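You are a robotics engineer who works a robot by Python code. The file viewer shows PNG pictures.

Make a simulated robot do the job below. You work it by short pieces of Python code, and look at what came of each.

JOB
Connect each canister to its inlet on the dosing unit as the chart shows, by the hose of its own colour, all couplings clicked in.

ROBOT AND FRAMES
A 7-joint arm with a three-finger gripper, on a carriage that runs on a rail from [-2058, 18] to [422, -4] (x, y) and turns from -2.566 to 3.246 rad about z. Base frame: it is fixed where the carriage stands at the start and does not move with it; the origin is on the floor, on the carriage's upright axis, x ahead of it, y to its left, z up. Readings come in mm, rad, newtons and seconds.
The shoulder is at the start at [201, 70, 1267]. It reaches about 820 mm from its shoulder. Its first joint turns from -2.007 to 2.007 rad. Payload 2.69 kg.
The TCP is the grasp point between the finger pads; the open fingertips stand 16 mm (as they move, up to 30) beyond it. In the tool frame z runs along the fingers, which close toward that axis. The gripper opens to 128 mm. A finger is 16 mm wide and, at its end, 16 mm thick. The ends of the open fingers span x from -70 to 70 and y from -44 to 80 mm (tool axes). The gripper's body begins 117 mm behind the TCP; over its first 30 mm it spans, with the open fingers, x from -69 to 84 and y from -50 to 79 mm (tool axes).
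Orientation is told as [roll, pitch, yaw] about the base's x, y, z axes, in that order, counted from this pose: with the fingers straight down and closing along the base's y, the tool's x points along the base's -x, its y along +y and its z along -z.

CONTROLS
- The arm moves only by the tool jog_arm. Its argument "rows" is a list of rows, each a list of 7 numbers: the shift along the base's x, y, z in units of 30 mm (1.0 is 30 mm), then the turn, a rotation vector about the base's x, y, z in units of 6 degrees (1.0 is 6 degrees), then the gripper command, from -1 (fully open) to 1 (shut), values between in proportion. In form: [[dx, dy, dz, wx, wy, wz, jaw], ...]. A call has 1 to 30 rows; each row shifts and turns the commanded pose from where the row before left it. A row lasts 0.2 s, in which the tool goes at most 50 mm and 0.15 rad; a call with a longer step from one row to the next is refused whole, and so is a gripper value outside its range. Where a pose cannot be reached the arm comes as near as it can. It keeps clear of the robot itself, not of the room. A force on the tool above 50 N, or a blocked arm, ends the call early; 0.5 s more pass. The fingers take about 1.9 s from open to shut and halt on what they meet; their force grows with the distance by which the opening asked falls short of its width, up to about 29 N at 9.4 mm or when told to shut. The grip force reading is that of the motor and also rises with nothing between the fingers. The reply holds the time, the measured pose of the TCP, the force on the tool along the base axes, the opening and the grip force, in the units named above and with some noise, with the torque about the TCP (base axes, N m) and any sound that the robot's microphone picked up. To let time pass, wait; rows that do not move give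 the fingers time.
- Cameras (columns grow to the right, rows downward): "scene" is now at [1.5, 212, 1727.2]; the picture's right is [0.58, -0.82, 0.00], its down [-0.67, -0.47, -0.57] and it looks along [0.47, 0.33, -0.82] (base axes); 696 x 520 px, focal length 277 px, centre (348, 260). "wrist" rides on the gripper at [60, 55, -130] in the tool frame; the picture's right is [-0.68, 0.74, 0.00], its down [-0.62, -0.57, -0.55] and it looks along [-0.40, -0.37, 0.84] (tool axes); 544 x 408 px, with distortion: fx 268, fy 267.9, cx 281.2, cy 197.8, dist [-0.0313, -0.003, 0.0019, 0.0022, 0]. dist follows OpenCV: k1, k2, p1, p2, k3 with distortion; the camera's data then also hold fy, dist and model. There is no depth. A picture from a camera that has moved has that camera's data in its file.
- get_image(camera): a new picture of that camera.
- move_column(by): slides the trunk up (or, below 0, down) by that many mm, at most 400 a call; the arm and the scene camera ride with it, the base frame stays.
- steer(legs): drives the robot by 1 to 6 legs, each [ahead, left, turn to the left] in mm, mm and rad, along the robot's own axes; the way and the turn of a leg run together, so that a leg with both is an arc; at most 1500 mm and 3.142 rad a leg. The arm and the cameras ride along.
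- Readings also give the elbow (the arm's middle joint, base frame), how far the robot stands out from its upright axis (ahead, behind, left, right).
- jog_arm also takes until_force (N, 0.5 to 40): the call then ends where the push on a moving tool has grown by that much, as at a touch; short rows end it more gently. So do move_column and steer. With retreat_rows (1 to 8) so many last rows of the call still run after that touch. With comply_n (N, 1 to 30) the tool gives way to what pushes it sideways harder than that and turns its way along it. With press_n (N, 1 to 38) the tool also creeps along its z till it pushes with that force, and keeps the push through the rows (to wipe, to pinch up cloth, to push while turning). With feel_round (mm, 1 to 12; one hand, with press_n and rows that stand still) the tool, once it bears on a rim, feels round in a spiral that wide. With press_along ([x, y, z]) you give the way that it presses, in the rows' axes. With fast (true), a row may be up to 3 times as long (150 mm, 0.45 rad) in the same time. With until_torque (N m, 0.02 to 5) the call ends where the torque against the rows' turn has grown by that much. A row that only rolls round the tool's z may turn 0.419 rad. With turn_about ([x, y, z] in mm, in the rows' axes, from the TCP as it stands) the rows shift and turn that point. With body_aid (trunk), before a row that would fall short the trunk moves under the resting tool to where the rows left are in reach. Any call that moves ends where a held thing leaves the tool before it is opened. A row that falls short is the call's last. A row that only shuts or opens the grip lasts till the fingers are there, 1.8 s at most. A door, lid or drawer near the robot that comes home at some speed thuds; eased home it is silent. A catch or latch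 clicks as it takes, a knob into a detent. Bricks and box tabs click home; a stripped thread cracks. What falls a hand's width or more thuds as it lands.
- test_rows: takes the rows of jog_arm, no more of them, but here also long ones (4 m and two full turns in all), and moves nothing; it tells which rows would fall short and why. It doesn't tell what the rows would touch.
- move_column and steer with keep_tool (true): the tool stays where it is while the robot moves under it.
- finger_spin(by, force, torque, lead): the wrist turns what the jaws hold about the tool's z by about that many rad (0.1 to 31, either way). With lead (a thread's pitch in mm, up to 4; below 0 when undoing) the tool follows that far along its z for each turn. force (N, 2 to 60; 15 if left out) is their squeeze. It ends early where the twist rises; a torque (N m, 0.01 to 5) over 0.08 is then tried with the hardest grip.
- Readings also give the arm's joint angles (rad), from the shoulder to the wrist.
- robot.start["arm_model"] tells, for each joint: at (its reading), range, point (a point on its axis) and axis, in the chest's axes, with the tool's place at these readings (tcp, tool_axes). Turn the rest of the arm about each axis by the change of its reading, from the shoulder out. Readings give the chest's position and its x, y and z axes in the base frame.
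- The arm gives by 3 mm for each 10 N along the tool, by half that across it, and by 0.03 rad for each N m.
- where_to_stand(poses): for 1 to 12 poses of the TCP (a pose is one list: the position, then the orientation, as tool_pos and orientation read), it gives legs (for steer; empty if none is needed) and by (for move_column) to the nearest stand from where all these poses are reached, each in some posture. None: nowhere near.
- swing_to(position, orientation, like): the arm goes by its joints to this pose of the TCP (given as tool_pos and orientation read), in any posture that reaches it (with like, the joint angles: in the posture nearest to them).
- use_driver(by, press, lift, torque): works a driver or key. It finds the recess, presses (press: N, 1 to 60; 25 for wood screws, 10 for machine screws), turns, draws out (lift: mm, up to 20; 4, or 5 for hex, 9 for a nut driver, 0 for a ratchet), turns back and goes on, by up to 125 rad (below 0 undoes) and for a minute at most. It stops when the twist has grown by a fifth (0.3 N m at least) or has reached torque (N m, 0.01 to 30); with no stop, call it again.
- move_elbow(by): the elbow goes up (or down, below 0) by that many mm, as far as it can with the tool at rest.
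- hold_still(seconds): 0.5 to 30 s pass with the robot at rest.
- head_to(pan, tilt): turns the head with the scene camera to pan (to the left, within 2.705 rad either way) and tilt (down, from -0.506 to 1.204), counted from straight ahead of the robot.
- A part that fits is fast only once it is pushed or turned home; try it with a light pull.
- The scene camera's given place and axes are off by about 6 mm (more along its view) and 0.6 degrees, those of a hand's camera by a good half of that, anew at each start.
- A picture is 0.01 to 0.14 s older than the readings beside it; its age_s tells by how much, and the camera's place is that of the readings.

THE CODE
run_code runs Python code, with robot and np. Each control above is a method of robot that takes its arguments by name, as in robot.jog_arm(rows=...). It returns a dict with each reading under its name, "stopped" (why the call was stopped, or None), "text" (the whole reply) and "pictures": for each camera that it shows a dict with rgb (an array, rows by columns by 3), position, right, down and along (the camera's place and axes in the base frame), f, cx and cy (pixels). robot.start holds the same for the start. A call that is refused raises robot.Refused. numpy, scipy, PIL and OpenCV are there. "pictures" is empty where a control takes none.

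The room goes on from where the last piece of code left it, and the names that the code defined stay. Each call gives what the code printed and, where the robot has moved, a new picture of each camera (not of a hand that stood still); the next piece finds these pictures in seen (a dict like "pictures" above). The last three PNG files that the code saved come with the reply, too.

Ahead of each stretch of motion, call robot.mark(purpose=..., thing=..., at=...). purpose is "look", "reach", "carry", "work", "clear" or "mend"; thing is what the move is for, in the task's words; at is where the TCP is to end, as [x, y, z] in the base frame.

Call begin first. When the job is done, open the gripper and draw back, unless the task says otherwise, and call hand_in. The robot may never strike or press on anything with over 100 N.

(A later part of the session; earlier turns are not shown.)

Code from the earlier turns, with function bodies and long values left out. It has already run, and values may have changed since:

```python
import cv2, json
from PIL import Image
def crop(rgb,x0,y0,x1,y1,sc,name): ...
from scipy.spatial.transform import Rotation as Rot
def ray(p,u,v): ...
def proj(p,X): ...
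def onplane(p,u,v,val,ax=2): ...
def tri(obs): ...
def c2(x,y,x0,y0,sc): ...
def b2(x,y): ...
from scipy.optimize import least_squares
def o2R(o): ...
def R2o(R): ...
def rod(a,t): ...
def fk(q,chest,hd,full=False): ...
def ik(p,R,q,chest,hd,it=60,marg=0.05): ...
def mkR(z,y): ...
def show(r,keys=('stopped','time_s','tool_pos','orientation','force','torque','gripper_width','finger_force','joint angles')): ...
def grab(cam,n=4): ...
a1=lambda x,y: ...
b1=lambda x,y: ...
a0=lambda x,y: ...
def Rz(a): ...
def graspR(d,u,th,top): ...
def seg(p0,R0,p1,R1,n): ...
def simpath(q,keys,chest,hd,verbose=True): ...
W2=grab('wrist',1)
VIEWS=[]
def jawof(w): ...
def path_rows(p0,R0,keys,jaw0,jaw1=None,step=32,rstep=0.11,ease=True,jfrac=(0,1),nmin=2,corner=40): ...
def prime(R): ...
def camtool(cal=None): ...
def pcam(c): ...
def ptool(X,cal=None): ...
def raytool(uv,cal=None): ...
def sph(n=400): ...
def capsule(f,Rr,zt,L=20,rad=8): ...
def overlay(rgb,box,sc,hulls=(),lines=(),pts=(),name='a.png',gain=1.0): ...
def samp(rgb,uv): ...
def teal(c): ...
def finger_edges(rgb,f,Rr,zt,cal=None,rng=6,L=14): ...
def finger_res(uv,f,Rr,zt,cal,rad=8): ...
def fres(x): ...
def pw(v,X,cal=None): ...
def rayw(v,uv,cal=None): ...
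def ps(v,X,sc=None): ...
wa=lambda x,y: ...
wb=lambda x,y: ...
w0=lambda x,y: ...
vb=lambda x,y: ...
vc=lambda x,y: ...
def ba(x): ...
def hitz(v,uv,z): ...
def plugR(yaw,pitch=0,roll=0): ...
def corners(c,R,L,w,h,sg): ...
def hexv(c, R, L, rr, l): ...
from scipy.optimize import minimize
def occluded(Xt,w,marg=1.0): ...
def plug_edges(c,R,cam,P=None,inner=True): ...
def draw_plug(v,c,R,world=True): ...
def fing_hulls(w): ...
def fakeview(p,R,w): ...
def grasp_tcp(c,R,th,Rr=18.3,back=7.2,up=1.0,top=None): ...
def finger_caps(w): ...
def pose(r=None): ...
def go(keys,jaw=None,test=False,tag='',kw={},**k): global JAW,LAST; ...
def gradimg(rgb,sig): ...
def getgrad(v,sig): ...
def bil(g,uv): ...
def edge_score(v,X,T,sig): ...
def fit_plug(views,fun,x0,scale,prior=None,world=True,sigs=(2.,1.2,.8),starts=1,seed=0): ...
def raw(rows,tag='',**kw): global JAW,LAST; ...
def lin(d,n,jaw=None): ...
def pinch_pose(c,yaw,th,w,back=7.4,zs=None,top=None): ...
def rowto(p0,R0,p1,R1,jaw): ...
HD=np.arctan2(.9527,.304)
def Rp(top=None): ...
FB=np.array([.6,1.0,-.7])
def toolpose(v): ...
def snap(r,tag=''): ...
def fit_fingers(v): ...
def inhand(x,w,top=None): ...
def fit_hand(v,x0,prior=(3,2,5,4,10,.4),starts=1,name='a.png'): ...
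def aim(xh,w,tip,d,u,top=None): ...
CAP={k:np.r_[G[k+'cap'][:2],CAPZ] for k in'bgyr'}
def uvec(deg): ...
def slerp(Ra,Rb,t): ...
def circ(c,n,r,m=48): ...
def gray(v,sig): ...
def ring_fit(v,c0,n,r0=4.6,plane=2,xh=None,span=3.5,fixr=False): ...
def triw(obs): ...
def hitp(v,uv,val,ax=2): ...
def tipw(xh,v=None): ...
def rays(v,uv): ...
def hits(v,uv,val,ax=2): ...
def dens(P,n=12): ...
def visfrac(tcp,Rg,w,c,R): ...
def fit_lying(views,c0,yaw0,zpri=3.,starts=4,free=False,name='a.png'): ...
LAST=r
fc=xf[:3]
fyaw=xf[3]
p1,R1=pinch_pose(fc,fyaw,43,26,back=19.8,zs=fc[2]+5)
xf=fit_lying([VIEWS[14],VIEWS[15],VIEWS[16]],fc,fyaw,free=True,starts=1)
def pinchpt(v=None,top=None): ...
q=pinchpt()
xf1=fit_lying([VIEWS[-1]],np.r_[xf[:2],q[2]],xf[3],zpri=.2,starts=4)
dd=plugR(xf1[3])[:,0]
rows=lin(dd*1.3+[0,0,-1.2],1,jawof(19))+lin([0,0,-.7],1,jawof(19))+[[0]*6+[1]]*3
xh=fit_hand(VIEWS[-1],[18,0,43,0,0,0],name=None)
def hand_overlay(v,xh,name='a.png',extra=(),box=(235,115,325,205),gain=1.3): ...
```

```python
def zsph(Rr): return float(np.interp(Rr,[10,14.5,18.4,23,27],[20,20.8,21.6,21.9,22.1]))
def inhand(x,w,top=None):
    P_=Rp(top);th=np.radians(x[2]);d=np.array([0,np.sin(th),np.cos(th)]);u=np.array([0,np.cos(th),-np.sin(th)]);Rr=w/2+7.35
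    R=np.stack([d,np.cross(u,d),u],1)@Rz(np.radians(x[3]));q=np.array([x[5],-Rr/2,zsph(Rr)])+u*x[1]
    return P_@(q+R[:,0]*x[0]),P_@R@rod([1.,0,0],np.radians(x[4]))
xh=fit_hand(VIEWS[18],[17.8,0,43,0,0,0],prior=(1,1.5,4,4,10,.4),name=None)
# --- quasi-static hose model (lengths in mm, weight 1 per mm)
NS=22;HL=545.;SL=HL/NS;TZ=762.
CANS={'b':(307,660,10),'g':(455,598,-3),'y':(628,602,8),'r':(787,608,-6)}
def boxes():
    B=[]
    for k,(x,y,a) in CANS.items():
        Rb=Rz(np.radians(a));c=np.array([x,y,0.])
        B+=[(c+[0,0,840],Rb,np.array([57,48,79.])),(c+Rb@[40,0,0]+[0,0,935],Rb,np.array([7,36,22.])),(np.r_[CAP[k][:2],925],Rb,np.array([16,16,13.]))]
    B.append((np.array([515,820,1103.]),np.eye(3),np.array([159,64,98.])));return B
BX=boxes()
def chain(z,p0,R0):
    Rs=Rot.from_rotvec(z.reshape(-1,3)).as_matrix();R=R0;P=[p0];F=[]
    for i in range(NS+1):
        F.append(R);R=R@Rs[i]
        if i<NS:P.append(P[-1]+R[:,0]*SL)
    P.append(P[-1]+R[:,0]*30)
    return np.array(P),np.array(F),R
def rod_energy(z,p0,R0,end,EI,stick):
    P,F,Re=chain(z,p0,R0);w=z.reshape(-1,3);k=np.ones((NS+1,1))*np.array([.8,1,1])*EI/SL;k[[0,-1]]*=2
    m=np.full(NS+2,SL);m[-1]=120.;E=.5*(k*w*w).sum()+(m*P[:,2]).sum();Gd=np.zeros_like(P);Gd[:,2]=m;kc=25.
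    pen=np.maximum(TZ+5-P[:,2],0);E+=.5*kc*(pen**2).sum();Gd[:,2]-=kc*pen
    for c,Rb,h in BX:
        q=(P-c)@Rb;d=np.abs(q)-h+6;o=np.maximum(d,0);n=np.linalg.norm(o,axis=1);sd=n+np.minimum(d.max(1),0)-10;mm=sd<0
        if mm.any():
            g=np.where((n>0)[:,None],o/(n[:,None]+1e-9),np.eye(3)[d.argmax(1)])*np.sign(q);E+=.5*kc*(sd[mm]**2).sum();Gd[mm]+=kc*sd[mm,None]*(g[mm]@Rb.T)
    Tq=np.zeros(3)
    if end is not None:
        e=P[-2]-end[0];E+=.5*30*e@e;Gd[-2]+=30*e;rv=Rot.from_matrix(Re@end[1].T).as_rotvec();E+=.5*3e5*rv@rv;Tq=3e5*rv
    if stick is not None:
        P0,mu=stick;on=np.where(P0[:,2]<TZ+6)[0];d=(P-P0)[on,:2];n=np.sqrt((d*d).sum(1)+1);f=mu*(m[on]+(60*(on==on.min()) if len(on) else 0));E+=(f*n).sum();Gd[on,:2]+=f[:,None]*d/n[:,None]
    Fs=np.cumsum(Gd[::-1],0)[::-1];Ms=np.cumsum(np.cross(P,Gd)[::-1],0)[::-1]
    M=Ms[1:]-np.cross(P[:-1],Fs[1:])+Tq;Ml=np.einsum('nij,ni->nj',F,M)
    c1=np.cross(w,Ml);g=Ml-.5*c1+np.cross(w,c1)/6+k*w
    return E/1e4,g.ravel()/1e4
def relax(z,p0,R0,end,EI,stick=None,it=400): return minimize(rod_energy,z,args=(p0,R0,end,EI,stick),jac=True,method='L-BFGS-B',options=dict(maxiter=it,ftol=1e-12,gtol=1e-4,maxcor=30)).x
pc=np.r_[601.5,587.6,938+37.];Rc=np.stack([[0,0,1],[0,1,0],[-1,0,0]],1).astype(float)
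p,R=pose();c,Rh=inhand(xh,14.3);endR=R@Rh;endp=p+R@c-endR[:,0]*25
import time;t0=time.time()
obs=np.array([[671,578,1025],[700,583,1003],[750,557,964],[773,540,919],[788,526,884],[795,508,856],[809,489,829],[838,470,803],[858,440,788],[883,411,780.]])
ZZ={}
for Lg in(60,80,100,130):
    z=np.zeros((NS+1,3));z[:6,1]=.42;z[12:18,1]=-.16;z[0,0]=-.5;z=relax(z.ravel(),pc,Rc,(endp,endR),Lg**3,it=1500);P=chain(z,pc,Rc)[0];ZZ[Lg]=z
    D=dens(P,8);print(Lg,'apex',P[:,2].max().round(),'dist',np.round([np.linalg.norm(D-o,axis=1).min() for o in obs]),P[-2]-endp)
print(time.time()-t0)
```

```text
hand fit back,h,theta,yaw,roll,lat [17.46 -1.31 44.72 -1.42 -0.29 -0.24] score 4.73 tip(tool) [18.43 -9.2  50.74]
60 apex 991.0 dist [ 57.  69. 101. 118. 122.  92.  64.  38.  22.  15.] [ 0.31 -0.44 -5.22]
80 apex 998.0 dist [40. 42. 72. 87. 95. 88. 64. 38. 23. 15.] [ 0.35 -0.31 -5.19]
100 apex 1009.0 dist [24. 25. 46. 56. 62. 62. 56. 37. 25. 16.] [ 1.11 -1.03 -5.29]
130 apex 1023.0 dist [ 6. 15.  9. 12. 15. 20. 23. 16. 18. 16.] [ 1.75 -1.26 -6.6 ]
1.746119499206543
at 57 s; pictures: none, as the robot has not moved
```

```python
EI=140.**3
HS=[]
_re=rod_energy
import inspect
def rod_energy(z,p0,R0,end,EI,stick):
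    P,F,Re=chain(z,p0,R0);w=z.reshape(-1,3);k=np.ones((NS+1,1))*np.array([.8,1,1])*EI/SL;k[[0,-1]]*=2
    m=np.full(NS+2,SL);m[-1]=120.;E=.5*(k*w*w).sum()+(m*P[:,2]).sum();Gd=np.zeros_like(P);Gd[:,2]=m;kc=25.
    pen=np.maximum(TZ+5-P[:,2],0);E+=.5*kc*(pen**2).sum();Gd[:,2]-=kc*pen
    for c,Rb,h in BX:
        q=(P-c)@Rb;d=np.abs(q)-h+6;o=np.maximum(d,0);n=np.linalg.norm(o,axis=1);sd=n+np.minimum(d.max(1),0)-10;mm=sd<0
        if mm.any():
            g=np.where((n>0)[:,None],o/(n[:,None]+1e-9),np.eye(3)[d.argmax(1)])*np.sign(q);E+=.5*kc*(sd[mm]**2).sum();Gd[mm]+=kc*sd[mm,None]*(g[mm]@Rb.T)
    for c,rad in HS:
        q=P-c;n=np.linalg.norm(q,axis=1);mm=n<rad
        if mm.any():E+=.5*kc*((n-rad)[mm]**2).sum();Gd[mm]+=kc*((n-rad)/n)[mm,None]*q[mm]
    Tq=np.zeros(3)
    if end is not None:
        e=P[-2]-end[0];E+=.5*60*e@e;Gd[-2]+=60*e;rv=Rot.from_matrix(Re@end[1].T).as_rotvec();E+=.5*6e5*rv@rv;Tq=6e5*rv
    if stick is not None:
        P0,mu=stick;on=np.where(P0[:,2]<TZ+6)[0];d=(P-P0)[on,:2];n=np.sqrt((d*d).sum(1)+1);f=mu*m[on];E+=(f*n).sum();Gd[on,:2]+=f[:,None]*d/n[:,None]
    Fs=np.cumsum(Gd[::-1],0)[::-1];Ms=np.cumsum(np.cross(P,Gd)[::-1],0)[::-1]
    M=Ms[1:]-np.cross(P[:-1],Fs[1:])+Tq;Ml=np.einsum('nij,ni->nj',F,M)
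    c1=np.cross(w,Ml);g=Ml-.5*c1+np.cross(w,c1)/6+k*w
    return E/1e4,g.ravel()/1e4
def plot(curves,name='a.png'):
    im=np.full((620,1500,3),255,np.uint8);sc=.95
    T=lambda P:np.stack([(P[:,0]-50)*sc,(860-P[:,1])*sc],1).astype(np.int32);U=lambda P:np.stack([900+(P[:,1]-250)*sc,(1300-P[:,2])*sc],1).astype(np.int32)
    cs=np.array([[a,b,c] for a in(-1,1) for b in(-1,1) for c in(-1,1)])
    for c,Rb,h in BX+[(np.array([450,560,752.]),np.eye(3),np.array([440,280,10.]))]:
        for F in(T,U):cv2.polylines(im,[cv2.convexHull(F(c+(cs*h)@Rb.T))],True,(150,150,150),1)
    for P,col,th in curves:
        for F in(T,U):cv2.polylines(im,[F(P)],False,col,th,cv2.LINE_AA);cv2.circle(im,tuple(int(a) for a in F(P)[-1]),4,col,-1)
    Image.fromarray(im).save(name)
def hand_spheres(pp,RR,th=44):
    zt=np.cos(np.radians(th))*RR[:,0]-np.sin(np.radians(th))*RR[:,2]
    return [(pp-zt*s_+RR[:,2]*6,r_) for s_,r_ in((70,30),(105,38),(150,56),(185,56),(240,44),(290,48))]
def carry_sim(z,pc,Rc,start,keys,n=10):
    global HS
    pp,RR=start;out=[]
    for p1,R1 in keys:
        for a,b in seg(pp,RR,np.array(p1,float),R1,n):
            HS=hand_spheres(a,b);z=relax(z,pc,Rc,(a,b),EI,it=120)
        pp,RR=a,b;z=relax(z,pc,Rc,(a,b),EI,it=600);out.append(chain(z,pc,Rc)[0])
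    HS=[];z=relax(z,pc,Rc,(pp,RR),EI,it=1500);out.append(chain(z,pc,Rc)[0]);return z,out
INL={k:np.array([x,755.5,1047.]) for k,x in zip('ABCD',(409,478.7,548.5,618.3))}
pR=lambda deg,pit=0:plugR(np.radians(deg),np.radians(pit))
z0=relax(ZZ[130],pc,Rc,(endp,endR),EI,it=1500);eA=INL['A']-[0,37,0]
zc,cw=carry_sim(z0,pc,Rc,(endp,endR),[((800,380,900),pR(-65)),((600,330,930),pR(-110)),((420,420,980),pR(-180)),((390,580,1040),pR(-255)),(eA,pR(90))])
zq,ccw=carry_sim(z0,pc,Rc,(endp,endR),[((850,420,920),pR(-10)),((720,480,1030),pR(50)),((570,520,1070),pR(90)),((420,620,1070),pR(90)),(eA,pR(90))])
plot([(P,(255,190,120),1) for P in cw[:-1]]+[(cw[-1],(220,120,0),3)],'a.png');plot([(P,(150,190,255),1) for P in ccw[:-1]]+[(ccw[-1],(0,80,220),3)],'b.png')
print(rod_energy(zc,pc,Rc,(eA,pR(90)),EI,None)[0],rod_energy(zq,pc,Rc,(eA,pR(90)),EI,None)[0],zc.reshape(-1,3)[:,0].sum(),zq.reshape(-1,3)[:,0].sum())
```

```text
78.03721941237558 81.55840126987894 -1.3483428185456328 3.935588479403202
at 57 s; pictures: a.png, b.png
```

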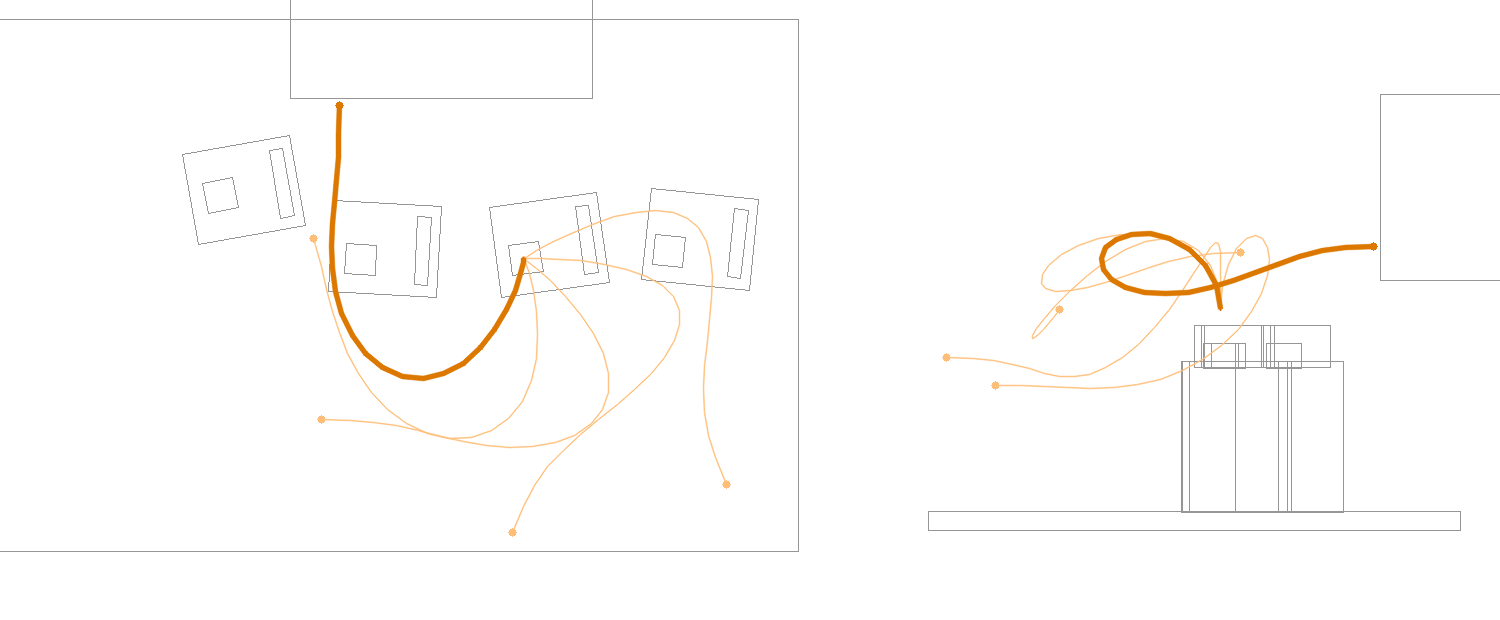

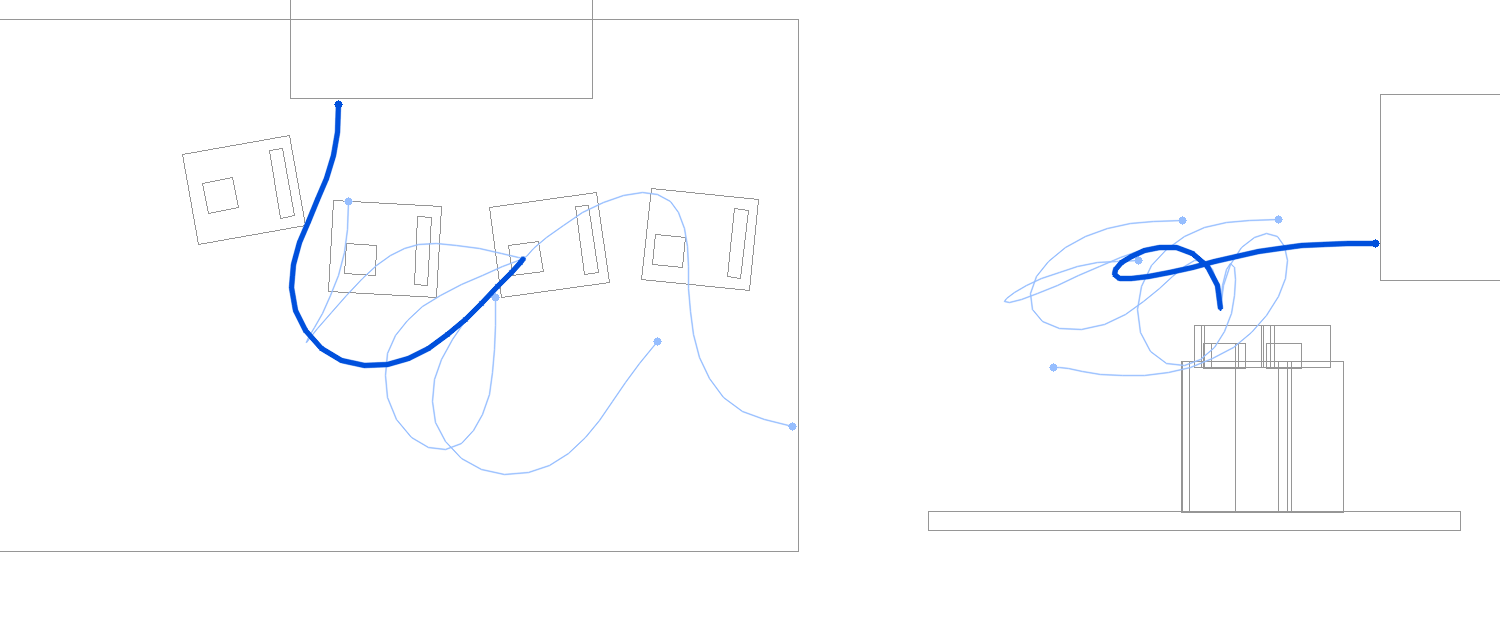

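```python
def dvec(yaw,pit=0): return plugR(np.radians(yaw),np.radians(pit))[:,0]
def tipkeys(xh,w,L): return [aim(xh,w,t,dvec(y),[0,0,1]) for t,y in L]
LA=[((935,355,840),-48),((880,440,950),-10),((750,560,1050),50),((580,630,1080),88),((430,680,1065),90),(INL['A']-[0,40,0],90)]
zq,ccw=carry_sim(z0,pc,Rc,(endp,endR),[(np.array(t)-dvec(y)*48,pR(y)) for t,y in LA]+[(eA,pR(90))])
plot([(P,(150,190,255),1) for P in ccw[:-1]]+[(ccw[-1],(0,80,220),3)],'b.png')
keys=tipkeys(xh,14.3,LA);CH=VIEWS[-1]['ch']
simpath(np.array(LAST['joint angles']),[('k',a,b) for a,b in keys],CH+FB,HD)
go(keys,test=True,step=30,rstep=.125,corner=60)
```

```text
k          [ 0.29  0.02  1.22  1.36 -1.29  1.19 -0.47] err 0.000 rot 6 trav 0.9
  k          [ 0.26 -0.15  0.67  2.12 -1.71  0.88 -0.21] err 0.000 rot 38 trav 2.5
  k          [ 0.53 -0.57  0.11  2.51 -2.33  0.42 -0.18] err 0.000 rot 60 trav 2.9
  k          [ 1.08 -1.38  0.26  2.1  -2.81  0.01  0.19] err 0.000 rot 38 trav 3.3
  k          [ 0.15 -0.69  0.14  2.37 -2.41  0.24 -0.17] err 0.000 rot 2 trav 3.0
  k          [ 0.12 -0.68  0.29  2.24 -2.42  0.27 -0.15] err 0.000 rot 0 trav 0.4
30 rows; every row is in reach
at 57 s; pictures: scene, wrist, b.png
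```

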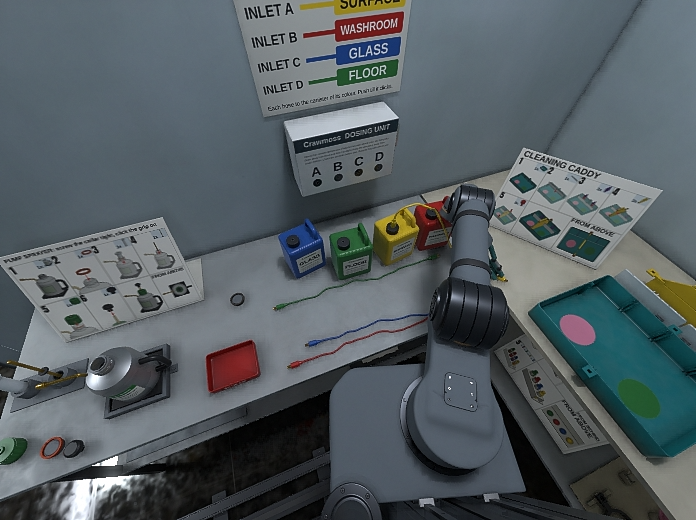

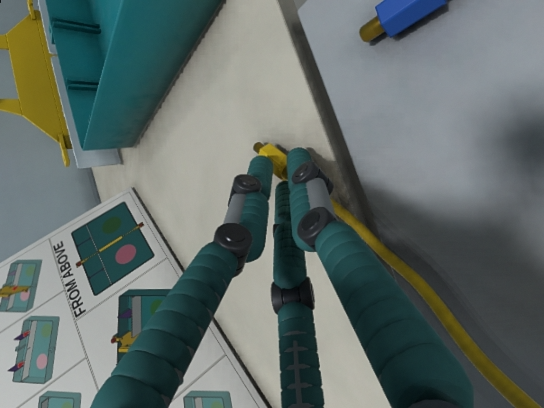

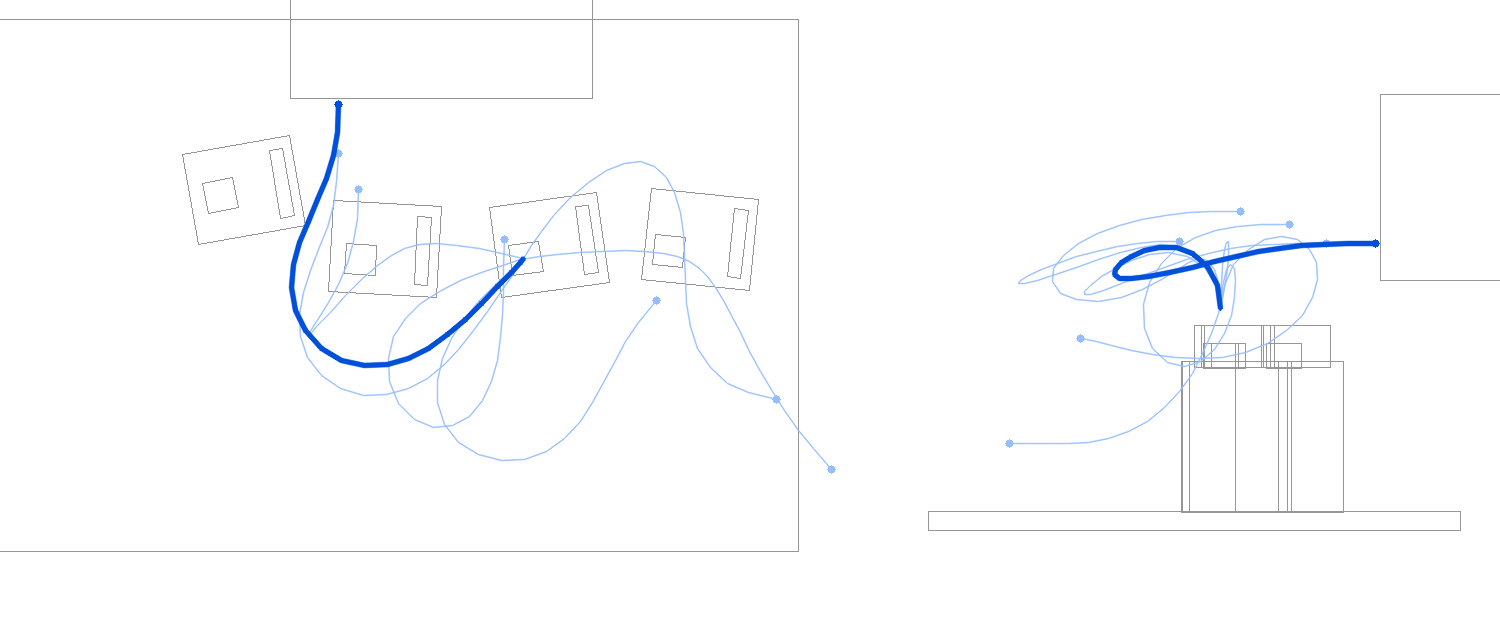

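```python
def fR_(yaw,roll=0,pit=0): return plugR(np.radians(yaw),np.radians(pit),np.radians(roll))
def tipkeys(xh,w,L): return [aim(xh,w,t,fR_(*o)[:,0],fR_(*o)[:,2]) for t,*o in L]
def simcarry(z,pc,Rc,start,L): return carry_sim(z,pc,Rc,start,[(np.array(t)-fR_(*o)[:,0]*48,fR_(*o)) for t,*o in L])
LA=[((935,350,850),-48,0),((890,385,980),-18,-10),((770,540,1060),45,-28),((590,640,1085),86,-30),((430,685,1065),90,-30),(INL['A']-[0,40,0],90,-30)]
zq,ccw=simcarry(z0,pc,Rc,(endp,endR),LA+[(INL['A']+[0,11,0],90,-30)])
plot([(P,(150,190,255),1) for P in ccw[:-1]]+[(ccw[-1],(0,80,220),3)],'b.png');print(zq.reshape(-1,3)[:,0].sum())
keys=tipkeys(xh,14.3,LA)
simpath(np.array(LAST['joint angles']),[('k',a,b) for a,b in keys],CH+FB,HD)
print(len(path_rows(*pose(),keys,1,step=30,rstep=.125,corner=60)))
```

```text
3.5861367837644273
  k          [ 0.3   0.03  1.18  1.41 -1.3   1.19 -0.46] err 0.000 rot 6 trav 1.0
  k          [ 0.24 -0.06  0.64  1.99 -1.43  1.06 -0.68] err 0.000 rot 32 trav 1.8
  k          [ 0.14 -0.29  0.22  2.42 -1.86  0.86 -1.01] err 0.000 rot 65 trav 2.1
  k          [ 0.22 -0.68  0.08  2.5  -2.12  0.64 -1.01] err 0.000 rot 41 trav 1.3
  k          [-0.12 -0.69  0.27  2.34 -1.91  0.81 -1.08] err 0.000 rot 4 trav 1.2
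  k          [-0.15 -0.65  0.4   2.21 -1.92  0.81 -1.07] err 0.000 rot 0 trav 0.3
31
at 57 s; pictures: b.png
```

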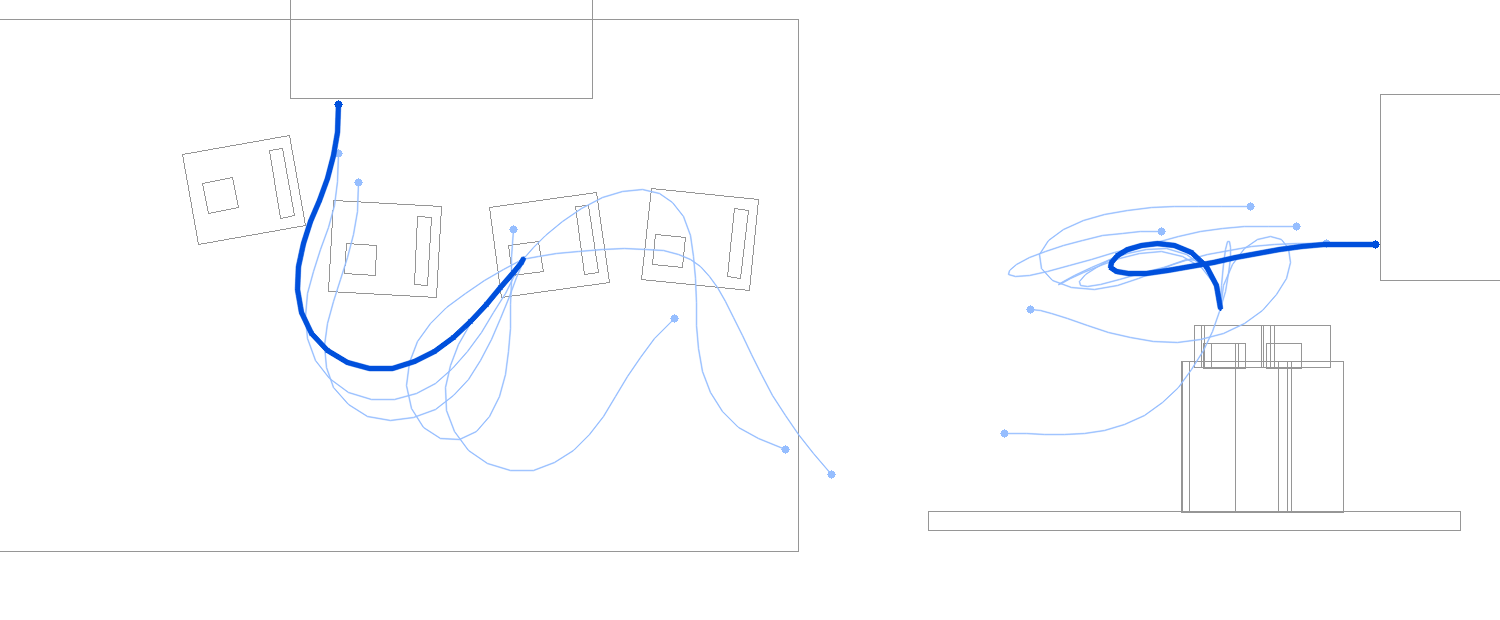

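```python
robot.mark(purpose='carry',thing='yellow hose, free plug to inlet A',at=[float(a) for a in keys[-1][0]])
r=go(keys[:3],step=27,rstep=.11,corner=60,tag='A mid')
xh2=fit_hand(VIEWS[-1],xh,prior=(1,1.5,4,4,10,.4),name=None)
```

```text
stopped=None | time_s=61.6 | tool_pos=[726.0, 509.7, 1077.5] | orientation=[0.143, 0.878, -2.581] | force=[0.3, 0.3, 1.1] | torque=[-0.01, -0.01, 0.01] | gripper_width=14.3 | finger_force=28.8 | joint angles=[0.14, -0.3, 0.215, 2.433, -1.861, 0.859, -0.998]
   >> ["joints allow a turn about the tool's z of: [4.189, -1.92]"]
   view 19 err [-1.87 -1.01  0.19] [0.28 0.22 0.19] read-cam [ 0.61 -0.56 -1.31]
hand fit back,h,theta,yaw,roll,lat [17.14 -1.95 46.56 -3.37 -2.66 -0.51] score 4.80 tip(tool) [19.46 -7.89 50.04]
at 62 s; pictures: scene, wrist
```

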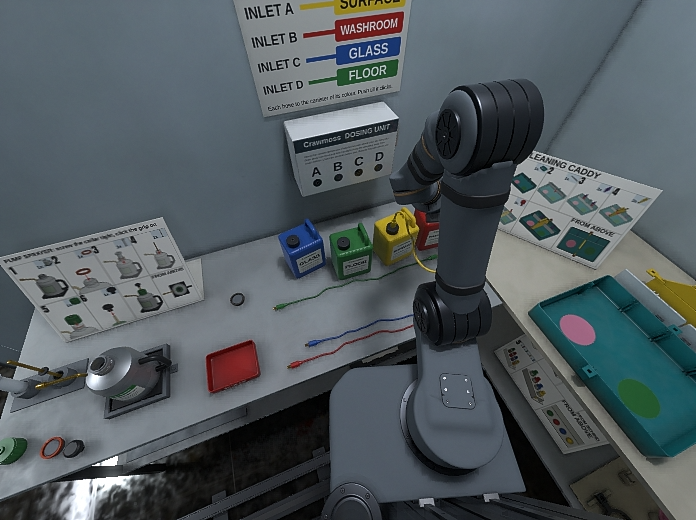

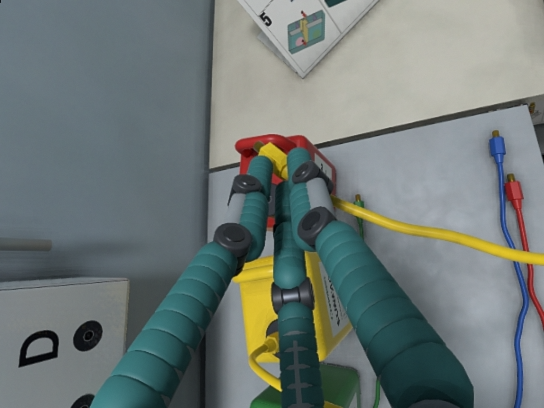

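```python
keys=tipkeys(xh2,14.3,LA[3:])
r=go(keys,step=26,rstep=.11,corner=60,tag='A 40')
v=VIEWS[-1];xh3=fit_hand(v,xh2,prior=(1,1.5,4,4,10,.4),name=None);print(tipw(xh3))
overlay(v['rgb'],(170,60,340,210),6,[],draw_plug(v,*inhand(xh3,v['w']),False),pts=pw(v,[INL['A'],INL['B']]),name='a.png',gain=1.4)
```

```text
stopped=None | time_s=66.0 | tool_pos=[397.9, 663.8, 1065.6] | orientation=[0.221, 0.84, -1.726] | force=[-0.4, 0.6, -0.6] | torque=[-0.02, -0.01, -0.05] | gripper_width=14.3 | finger_force=28.8 | joint angles=[-0.251, -0.496, 0.367, 2.208, -1.854, 0.735, -1.166]
   >> ["joints allow a turn about the tool's z of: [5.585, -1.92]"]
   view 20 err [0.31 0.08 0.32] [-0.17 -0.04 -0.13] read-cam [-0.41 -2.18 -0.81]
hand fit back,h,theta,yaw,roll,lat [17.11 -1.74 46.48 -4.04 -3.92 -0.57] score 4.82 tip(tool) [19.77 -7.46 49.89]
(array([ 409.82,  715.46, 1047.56]), array([0.01, 1.  , 0.  ]))
at 66 s; pictures: scene, wrist, a.png
```

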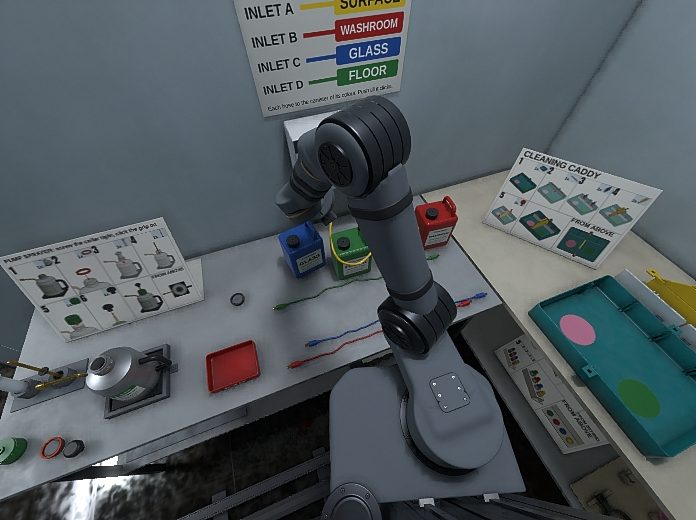

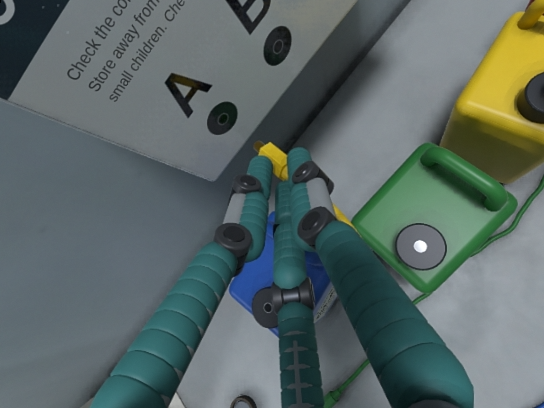

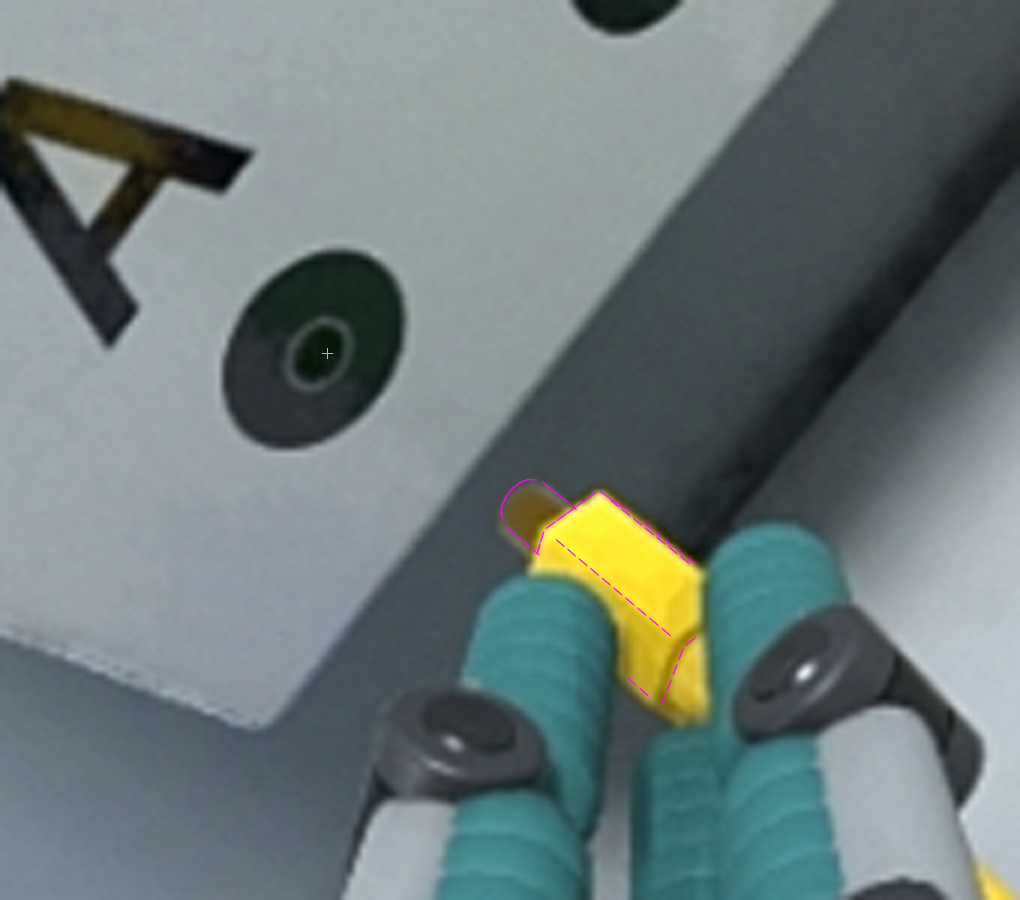

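```python
v=VIEWS[20]
uA,cA,_=ring_fit(v,INL['A'],[0,1,0],r0=5.,plane=1,xh=xh3);uB,cB,_=ring_fit(v,INL['B'],[0,1,0],r0=5.,plane=1,xh=xh3)
uD,cD,_=ring_fit(VIEWS[19],INL['D'],[0,1,0],r0=5.,plane=1,span=5)
IOBS=[(v,0,uA,.4),(v,1,uB,.4),(VIEWS[19],3,uD,.6),(W2,0,wb(664,206),.6),(W2,1,wb(484,398),.6),(W2,3,wb(178,713),.6)]
def inl_fit():
    f=lambda x:np.concatenate([(pw(v_,[x[0]+k*x[3],x[1],x[2]])[0]-uv)/sg for v_,k,uv,sg in IOBS]+[[(x[3]-70)/.3]])
    o=least_squares(f,[409,755.5,1047,70]);print(o.x,o.fun);return o.x
ix=inl_fit()
SA=hitp(v,uA,ix[1],1);print(SA)
pt,Rt=aim(xh3,14.3,SA-[0,11,0],[0,1,0],fR_(90,-30)[:,2])
r=go([(pt,Rt)],step=10,tag='A 10')
v=VIEWS[-1];xh4=fit_hand(v,xh3,prior=(1,1.5,4,4,10,.4),name=None);print(tipw(xh4))
uA2,cA2,_=ring_fit(v,SA,[0,1,0],r0=5.,plane=1,xh=xh4,span=2.5,fixr=True)
hand_overlay(v,xh4,extra=[pw(v,circ(cA2,[0,1,0],5.)[0])],box=(215,105,305,190))
```

```text
ring [ 408.15  755.5  1047.98] r 4.89 score 18.0 vis 1.00
ring [ 478.39  755.5  1047.59] r 4.86 score 18.8 vis 1.00
ring [ 616.69  755.5  1047.98] r 4.90 score 22.1 vis 1.00
[ 408.17  754.15 1049.15   69.79] [ 0.33  0.29  0.03 -0.81 -0.66 -0.83  0.24 -1.52  0.35 -1.93  1.01 -0.82 -0.69]
[ 408.18  754.15 1049.34]
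stopped=None | time_s=67.5 | tool_pos=[396.7, 692.5, 1066.1] | orientation=[0.221, 0.837, -1.712] | force=[-0.4, -0.1, 0.1] | torque=[-0.01, 0.03, -0.01] | gripper_width=14.3 | finger_force=28.8 | joint angles=[-0.26, -0.438, 0.421, 2.093, -1.801, 0.688, -1.262]
   >> ["joints allow a turn about the tool's z of: [5.585, -1.745]"]
   view 21 err [ 1.32  0.86 -0.66] [-0.18 -0.07 -0.09] read-cam [-1.96 -1.91 -1.51]
hand fit back,h,theta,yaw,roll,lat [16.63 -1.05 46.17 -3.42 -2.85 -0.87] score 4.88 tip(tool) [19.68 -7.6  49.23]
(array([ 409.25,  743.46, 1048.88]), array([-0.01,  1.  , -0.01]))
ring [ 408.89  754.15 1049.44] r 4.86 score 15.9 vis 1.00
at 67 s; pictures: scene, wrist, a.png
```

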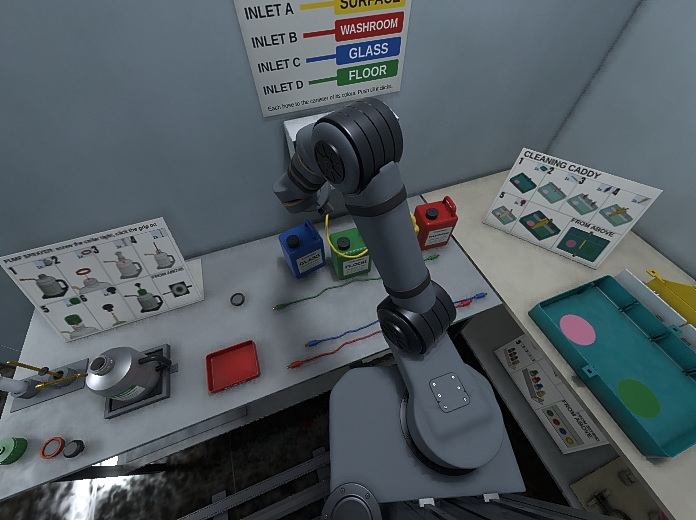

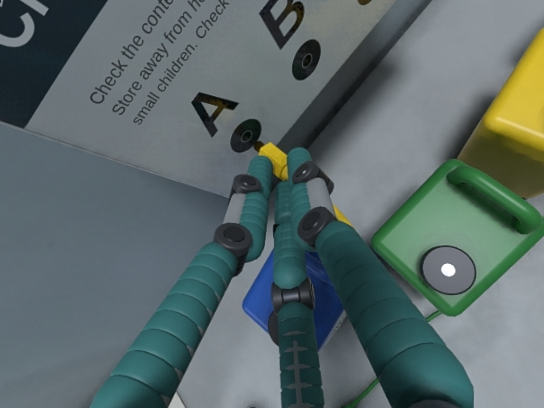

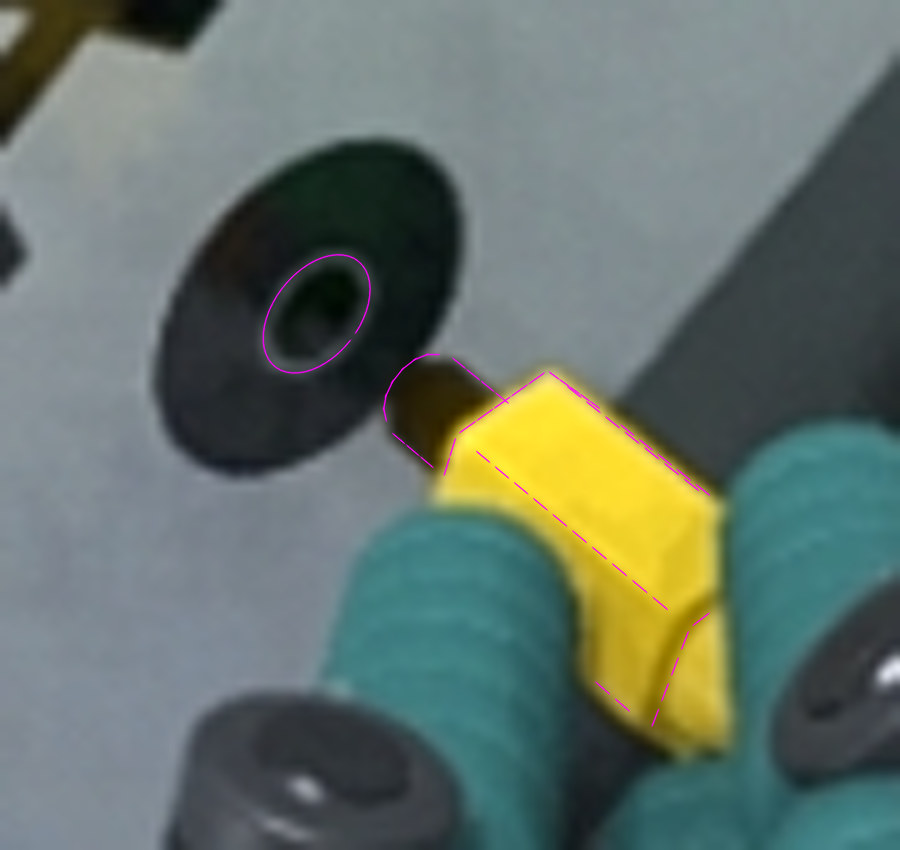

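```python
robot.mark(purpose='work',thing='yellow hose coupling into inlet A',at=[397,716,1067])
r=raw(lin([-.4,8,.1],3)+lin([0,15,0],14),'A in',until_force=6)
v=VIEWS[-1];xh5=fit_hand(v,xh4,prior=(1,1.5,4,4,10,.4),name=None);print(tipw(xh4),tipw(xh5))
hand_overlay(v,xh4,extra=[pw(v,circ(cA2,[0,1,0],5.)[0])],box=(215,105,305,190),gain=1.6)
```

```text
stopped=stopped in row 8: the force on the tool changed by as much as was asked; the commanded pose now lies on the row's line, as far along as the tool got | time_s=69.7 | tool_pos=[397.1, 702.6, 1067.7] | orientation=[0.225, 0.835, -1.711] | force=[-0.6, -2.8, 0.2] | torque=[-0.09, 0.02, 0.04] | gripper_width=14.3 | finger_force=28.3 | joint angles=[-0.267, -0.415, 0.442, 2.049, -1.773, 0.674, -1.302]
   >> ["joints allow a turn about the tool's z of: [5.585, -1.745]", "stopped in row 8: the force on the tool changed by as much as was asked; the commanded pose now lies on the row's line, as far along as the tool got"]
   view 22 pose [ 398.66  703.85 1067.8 ]
hand fit back,h,theta,yaw,roll,lat [16.32 -1.08 49.61 -5.09 -2.79 -0.92] score 4.50 tip(tool) [21.43 -7.24 47.26]
(array([ 409.22,  752.86, 1048.96]), array([-0.01,  1.  , -0.02])) (array([ 409.09,  752.57, 1051.59]), array([-0.01,  1.  ,  0.05]))
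at 70 s; pictures: scene, wrist, a.png
```

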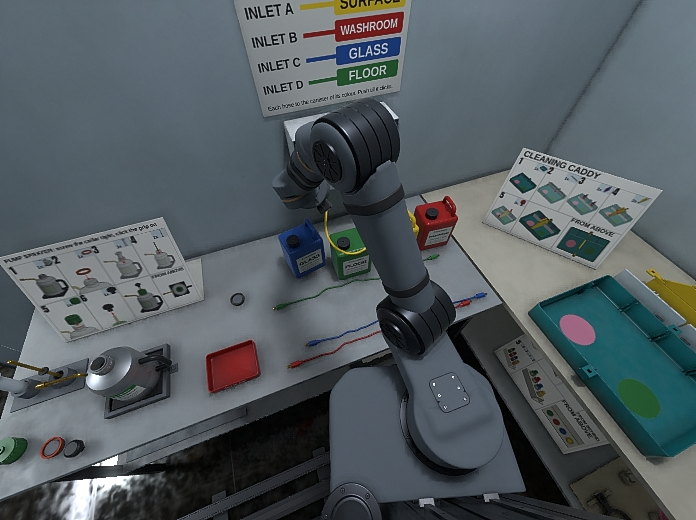

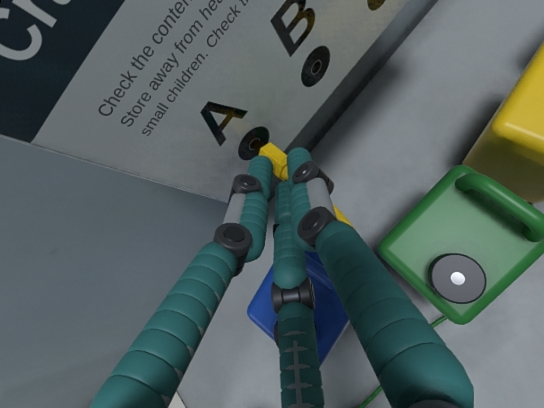

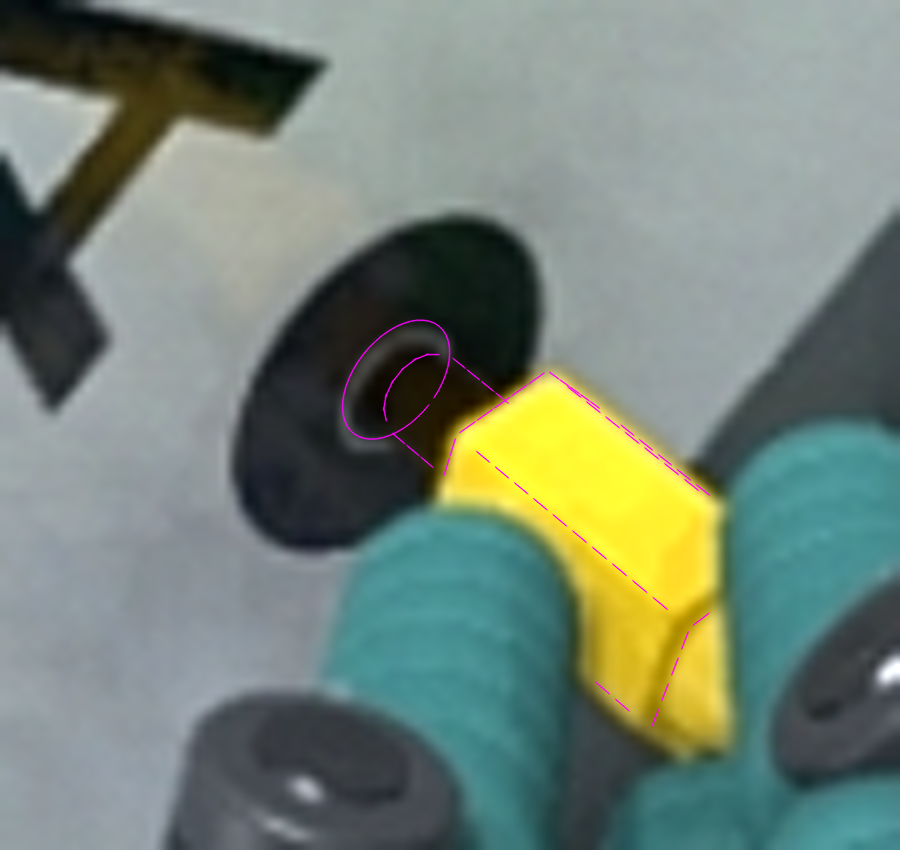

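```python
v=VIEWS[-1];t1=tipw(xh4)[0];FY=t1[1]
g0=hitp(v,c2(398,391,215,105,10),FY,1);print(g0,t1)
uA3,cA3,_=ring_fit(v,g0,[0,1,0],r0=4.9,plane=1,xh=xh4,span=1.5,fixr=True)
uB3,cB3,_=ring_fit(v,g0+[70,0,0],[0,1,0],r0=4.9,plane=1,span=2.5)
print('offset',cA3-t1,hitp(VIEWS[21],uA2,FY,1),hitp(VIEWS[20],uA,FY,1))
overlay(v['rgb'],(232,122,282,167),20,[],[pw(v,circ(cA3,[0,1,0],4.9)[0]),pw(v,circ(t1,[0,1,0],3.5)[0])],name='a.png',gain=3)
```

```text
[ 408.38  752.86 1050.18] [ 409.22  752.86 1048.96]
ring [ 408.28  752.86 1050.17] r 5.06 score 19.5 vis 0.65
ring [ 477.53  752.86 1049.41] r 4.98 score 21.5 vis 1.00
offset [-0.94  0.    1.21] [ 408.93  752.86 1051.04] [ 408.21  752.86 1050.63]
at 70 s; pictures: a.png
```

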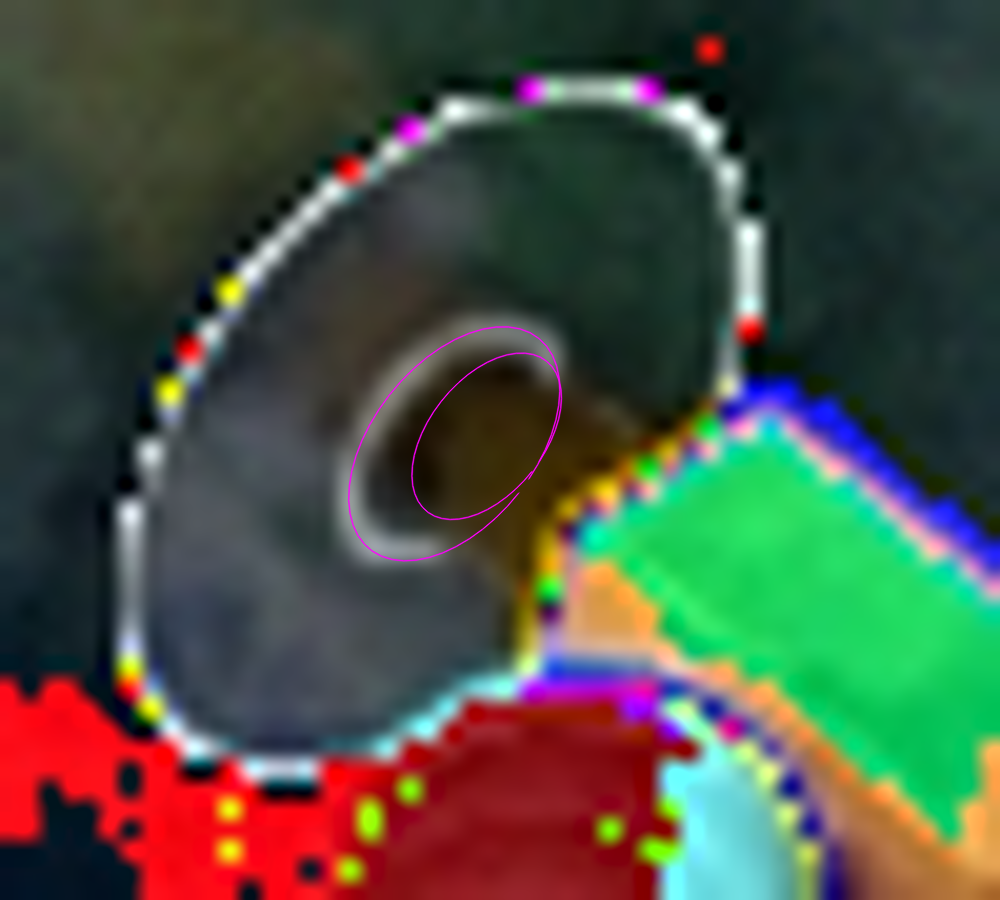

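```python
def overlay(rgb,box,sc,hulls=(),lines=(),pts=(),name='a.png',gain=1.0):
    x0,y0,x1,y1=box;im=cv2.resize(np.clip(rgb[y0:y1,x0:x1]*float(gain),0,255).astype(np.uint8),None,fx=sc,fy=sc,interpolation=cv2.INTER_CUBIC)
    T=lambda uv:((np.array(uv,float)-[x0,y0]+.5)*sc-.5)
    for h in hulls: cv2.polylines(im,[cv2.convexHull((T(h)*16).astype(np.int32))],True,(255,255,255),1,cv2.LINE_AA,4)
    for l in lines: cv2.polylines(im,[(T(l)*16).astype(np.int32)],False,(255,0,255),1,cv2.LINE_AA,4)
    for p in pts: cv2.drawMarker(im,tuple(int(round(x)) for x in T(p)),(0,255,255),cv2.MARKER_CROSS,10,1)
    Image.fromarray(im).save(name)
r=raw(lin([-.95,-1.0,1.2],1)+lin([0,0,0],1),'A shift');print(tipw(xh4))
r=raw(lin([0,0,0],3),'A press',press_n=20,feel_round=2.5,press_along=[0,1,0])
v=VIEWS[-1];print(tipw(xh4))
hand_overlay(v,xh4,extra=[pw(v,circ(cA3,[0,1,0],5.)[0])],box=(215,105,305,190),gain=1.6)
```

```text
stopped=None | time_s=70.2 | tool_pos=[397.4, 703.4, 1068.6] | orientation=[0.223, 0.836, -1.712] | force=[-0.5, -0.4, 0.5] | torque=[-0.07, -0.03, -0.01] | gripper_width=14.3 | finger_force=28.9 | joint angles=[-0.271, -0.415, 0.438, 2.049, -1.77, 0.677, -1.306]
   >> ["joints allow a turn about the tool's z of: [5.585, -1.745]"]
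   view 23 pose [ 396.9   704.12 1069.64]
(array([ 407.4 ,  753.2 , 1050.93]), array([-0.01,  1.  , -0.01]))
stopped=stopped in row 3: it sank and bears again, or is held from two sides; the commanded pose is now the measured one | time_s=77.8 | tool_pos=[398.0, 716.4, 1071.3] | orientation=[0.249, 0.699, -1.762] | force=[1.0, -5.0, 2.7] | torque=[0.08, -0.05, -0.05] | gripper_width=13.8 | finger_force=29.1 | joint angles=[-0.375, -0.243, 0.501, 1.792, -1.269, 0.721, -1.895]
   >> ['mean force: [-0.53, -9.34, 1.24]', "joints allow a turn about the tool's z of: [4.887, -1.047]", 'the tool went since the first touch: [1.6, 13.8, 1.9]', 'heard: snap', 'stopped in row 3: it sank and bears again, or is held from two sides; the commanded pose is now the measured one']
   view 24 pose [ 399.    718.34 1068.96]
(array([ 412.43,  763.65, 1043.73]), array([ 0.06,  0.99, -0.15]))
at 78 s; pictures: scene, wrist, a.png
```

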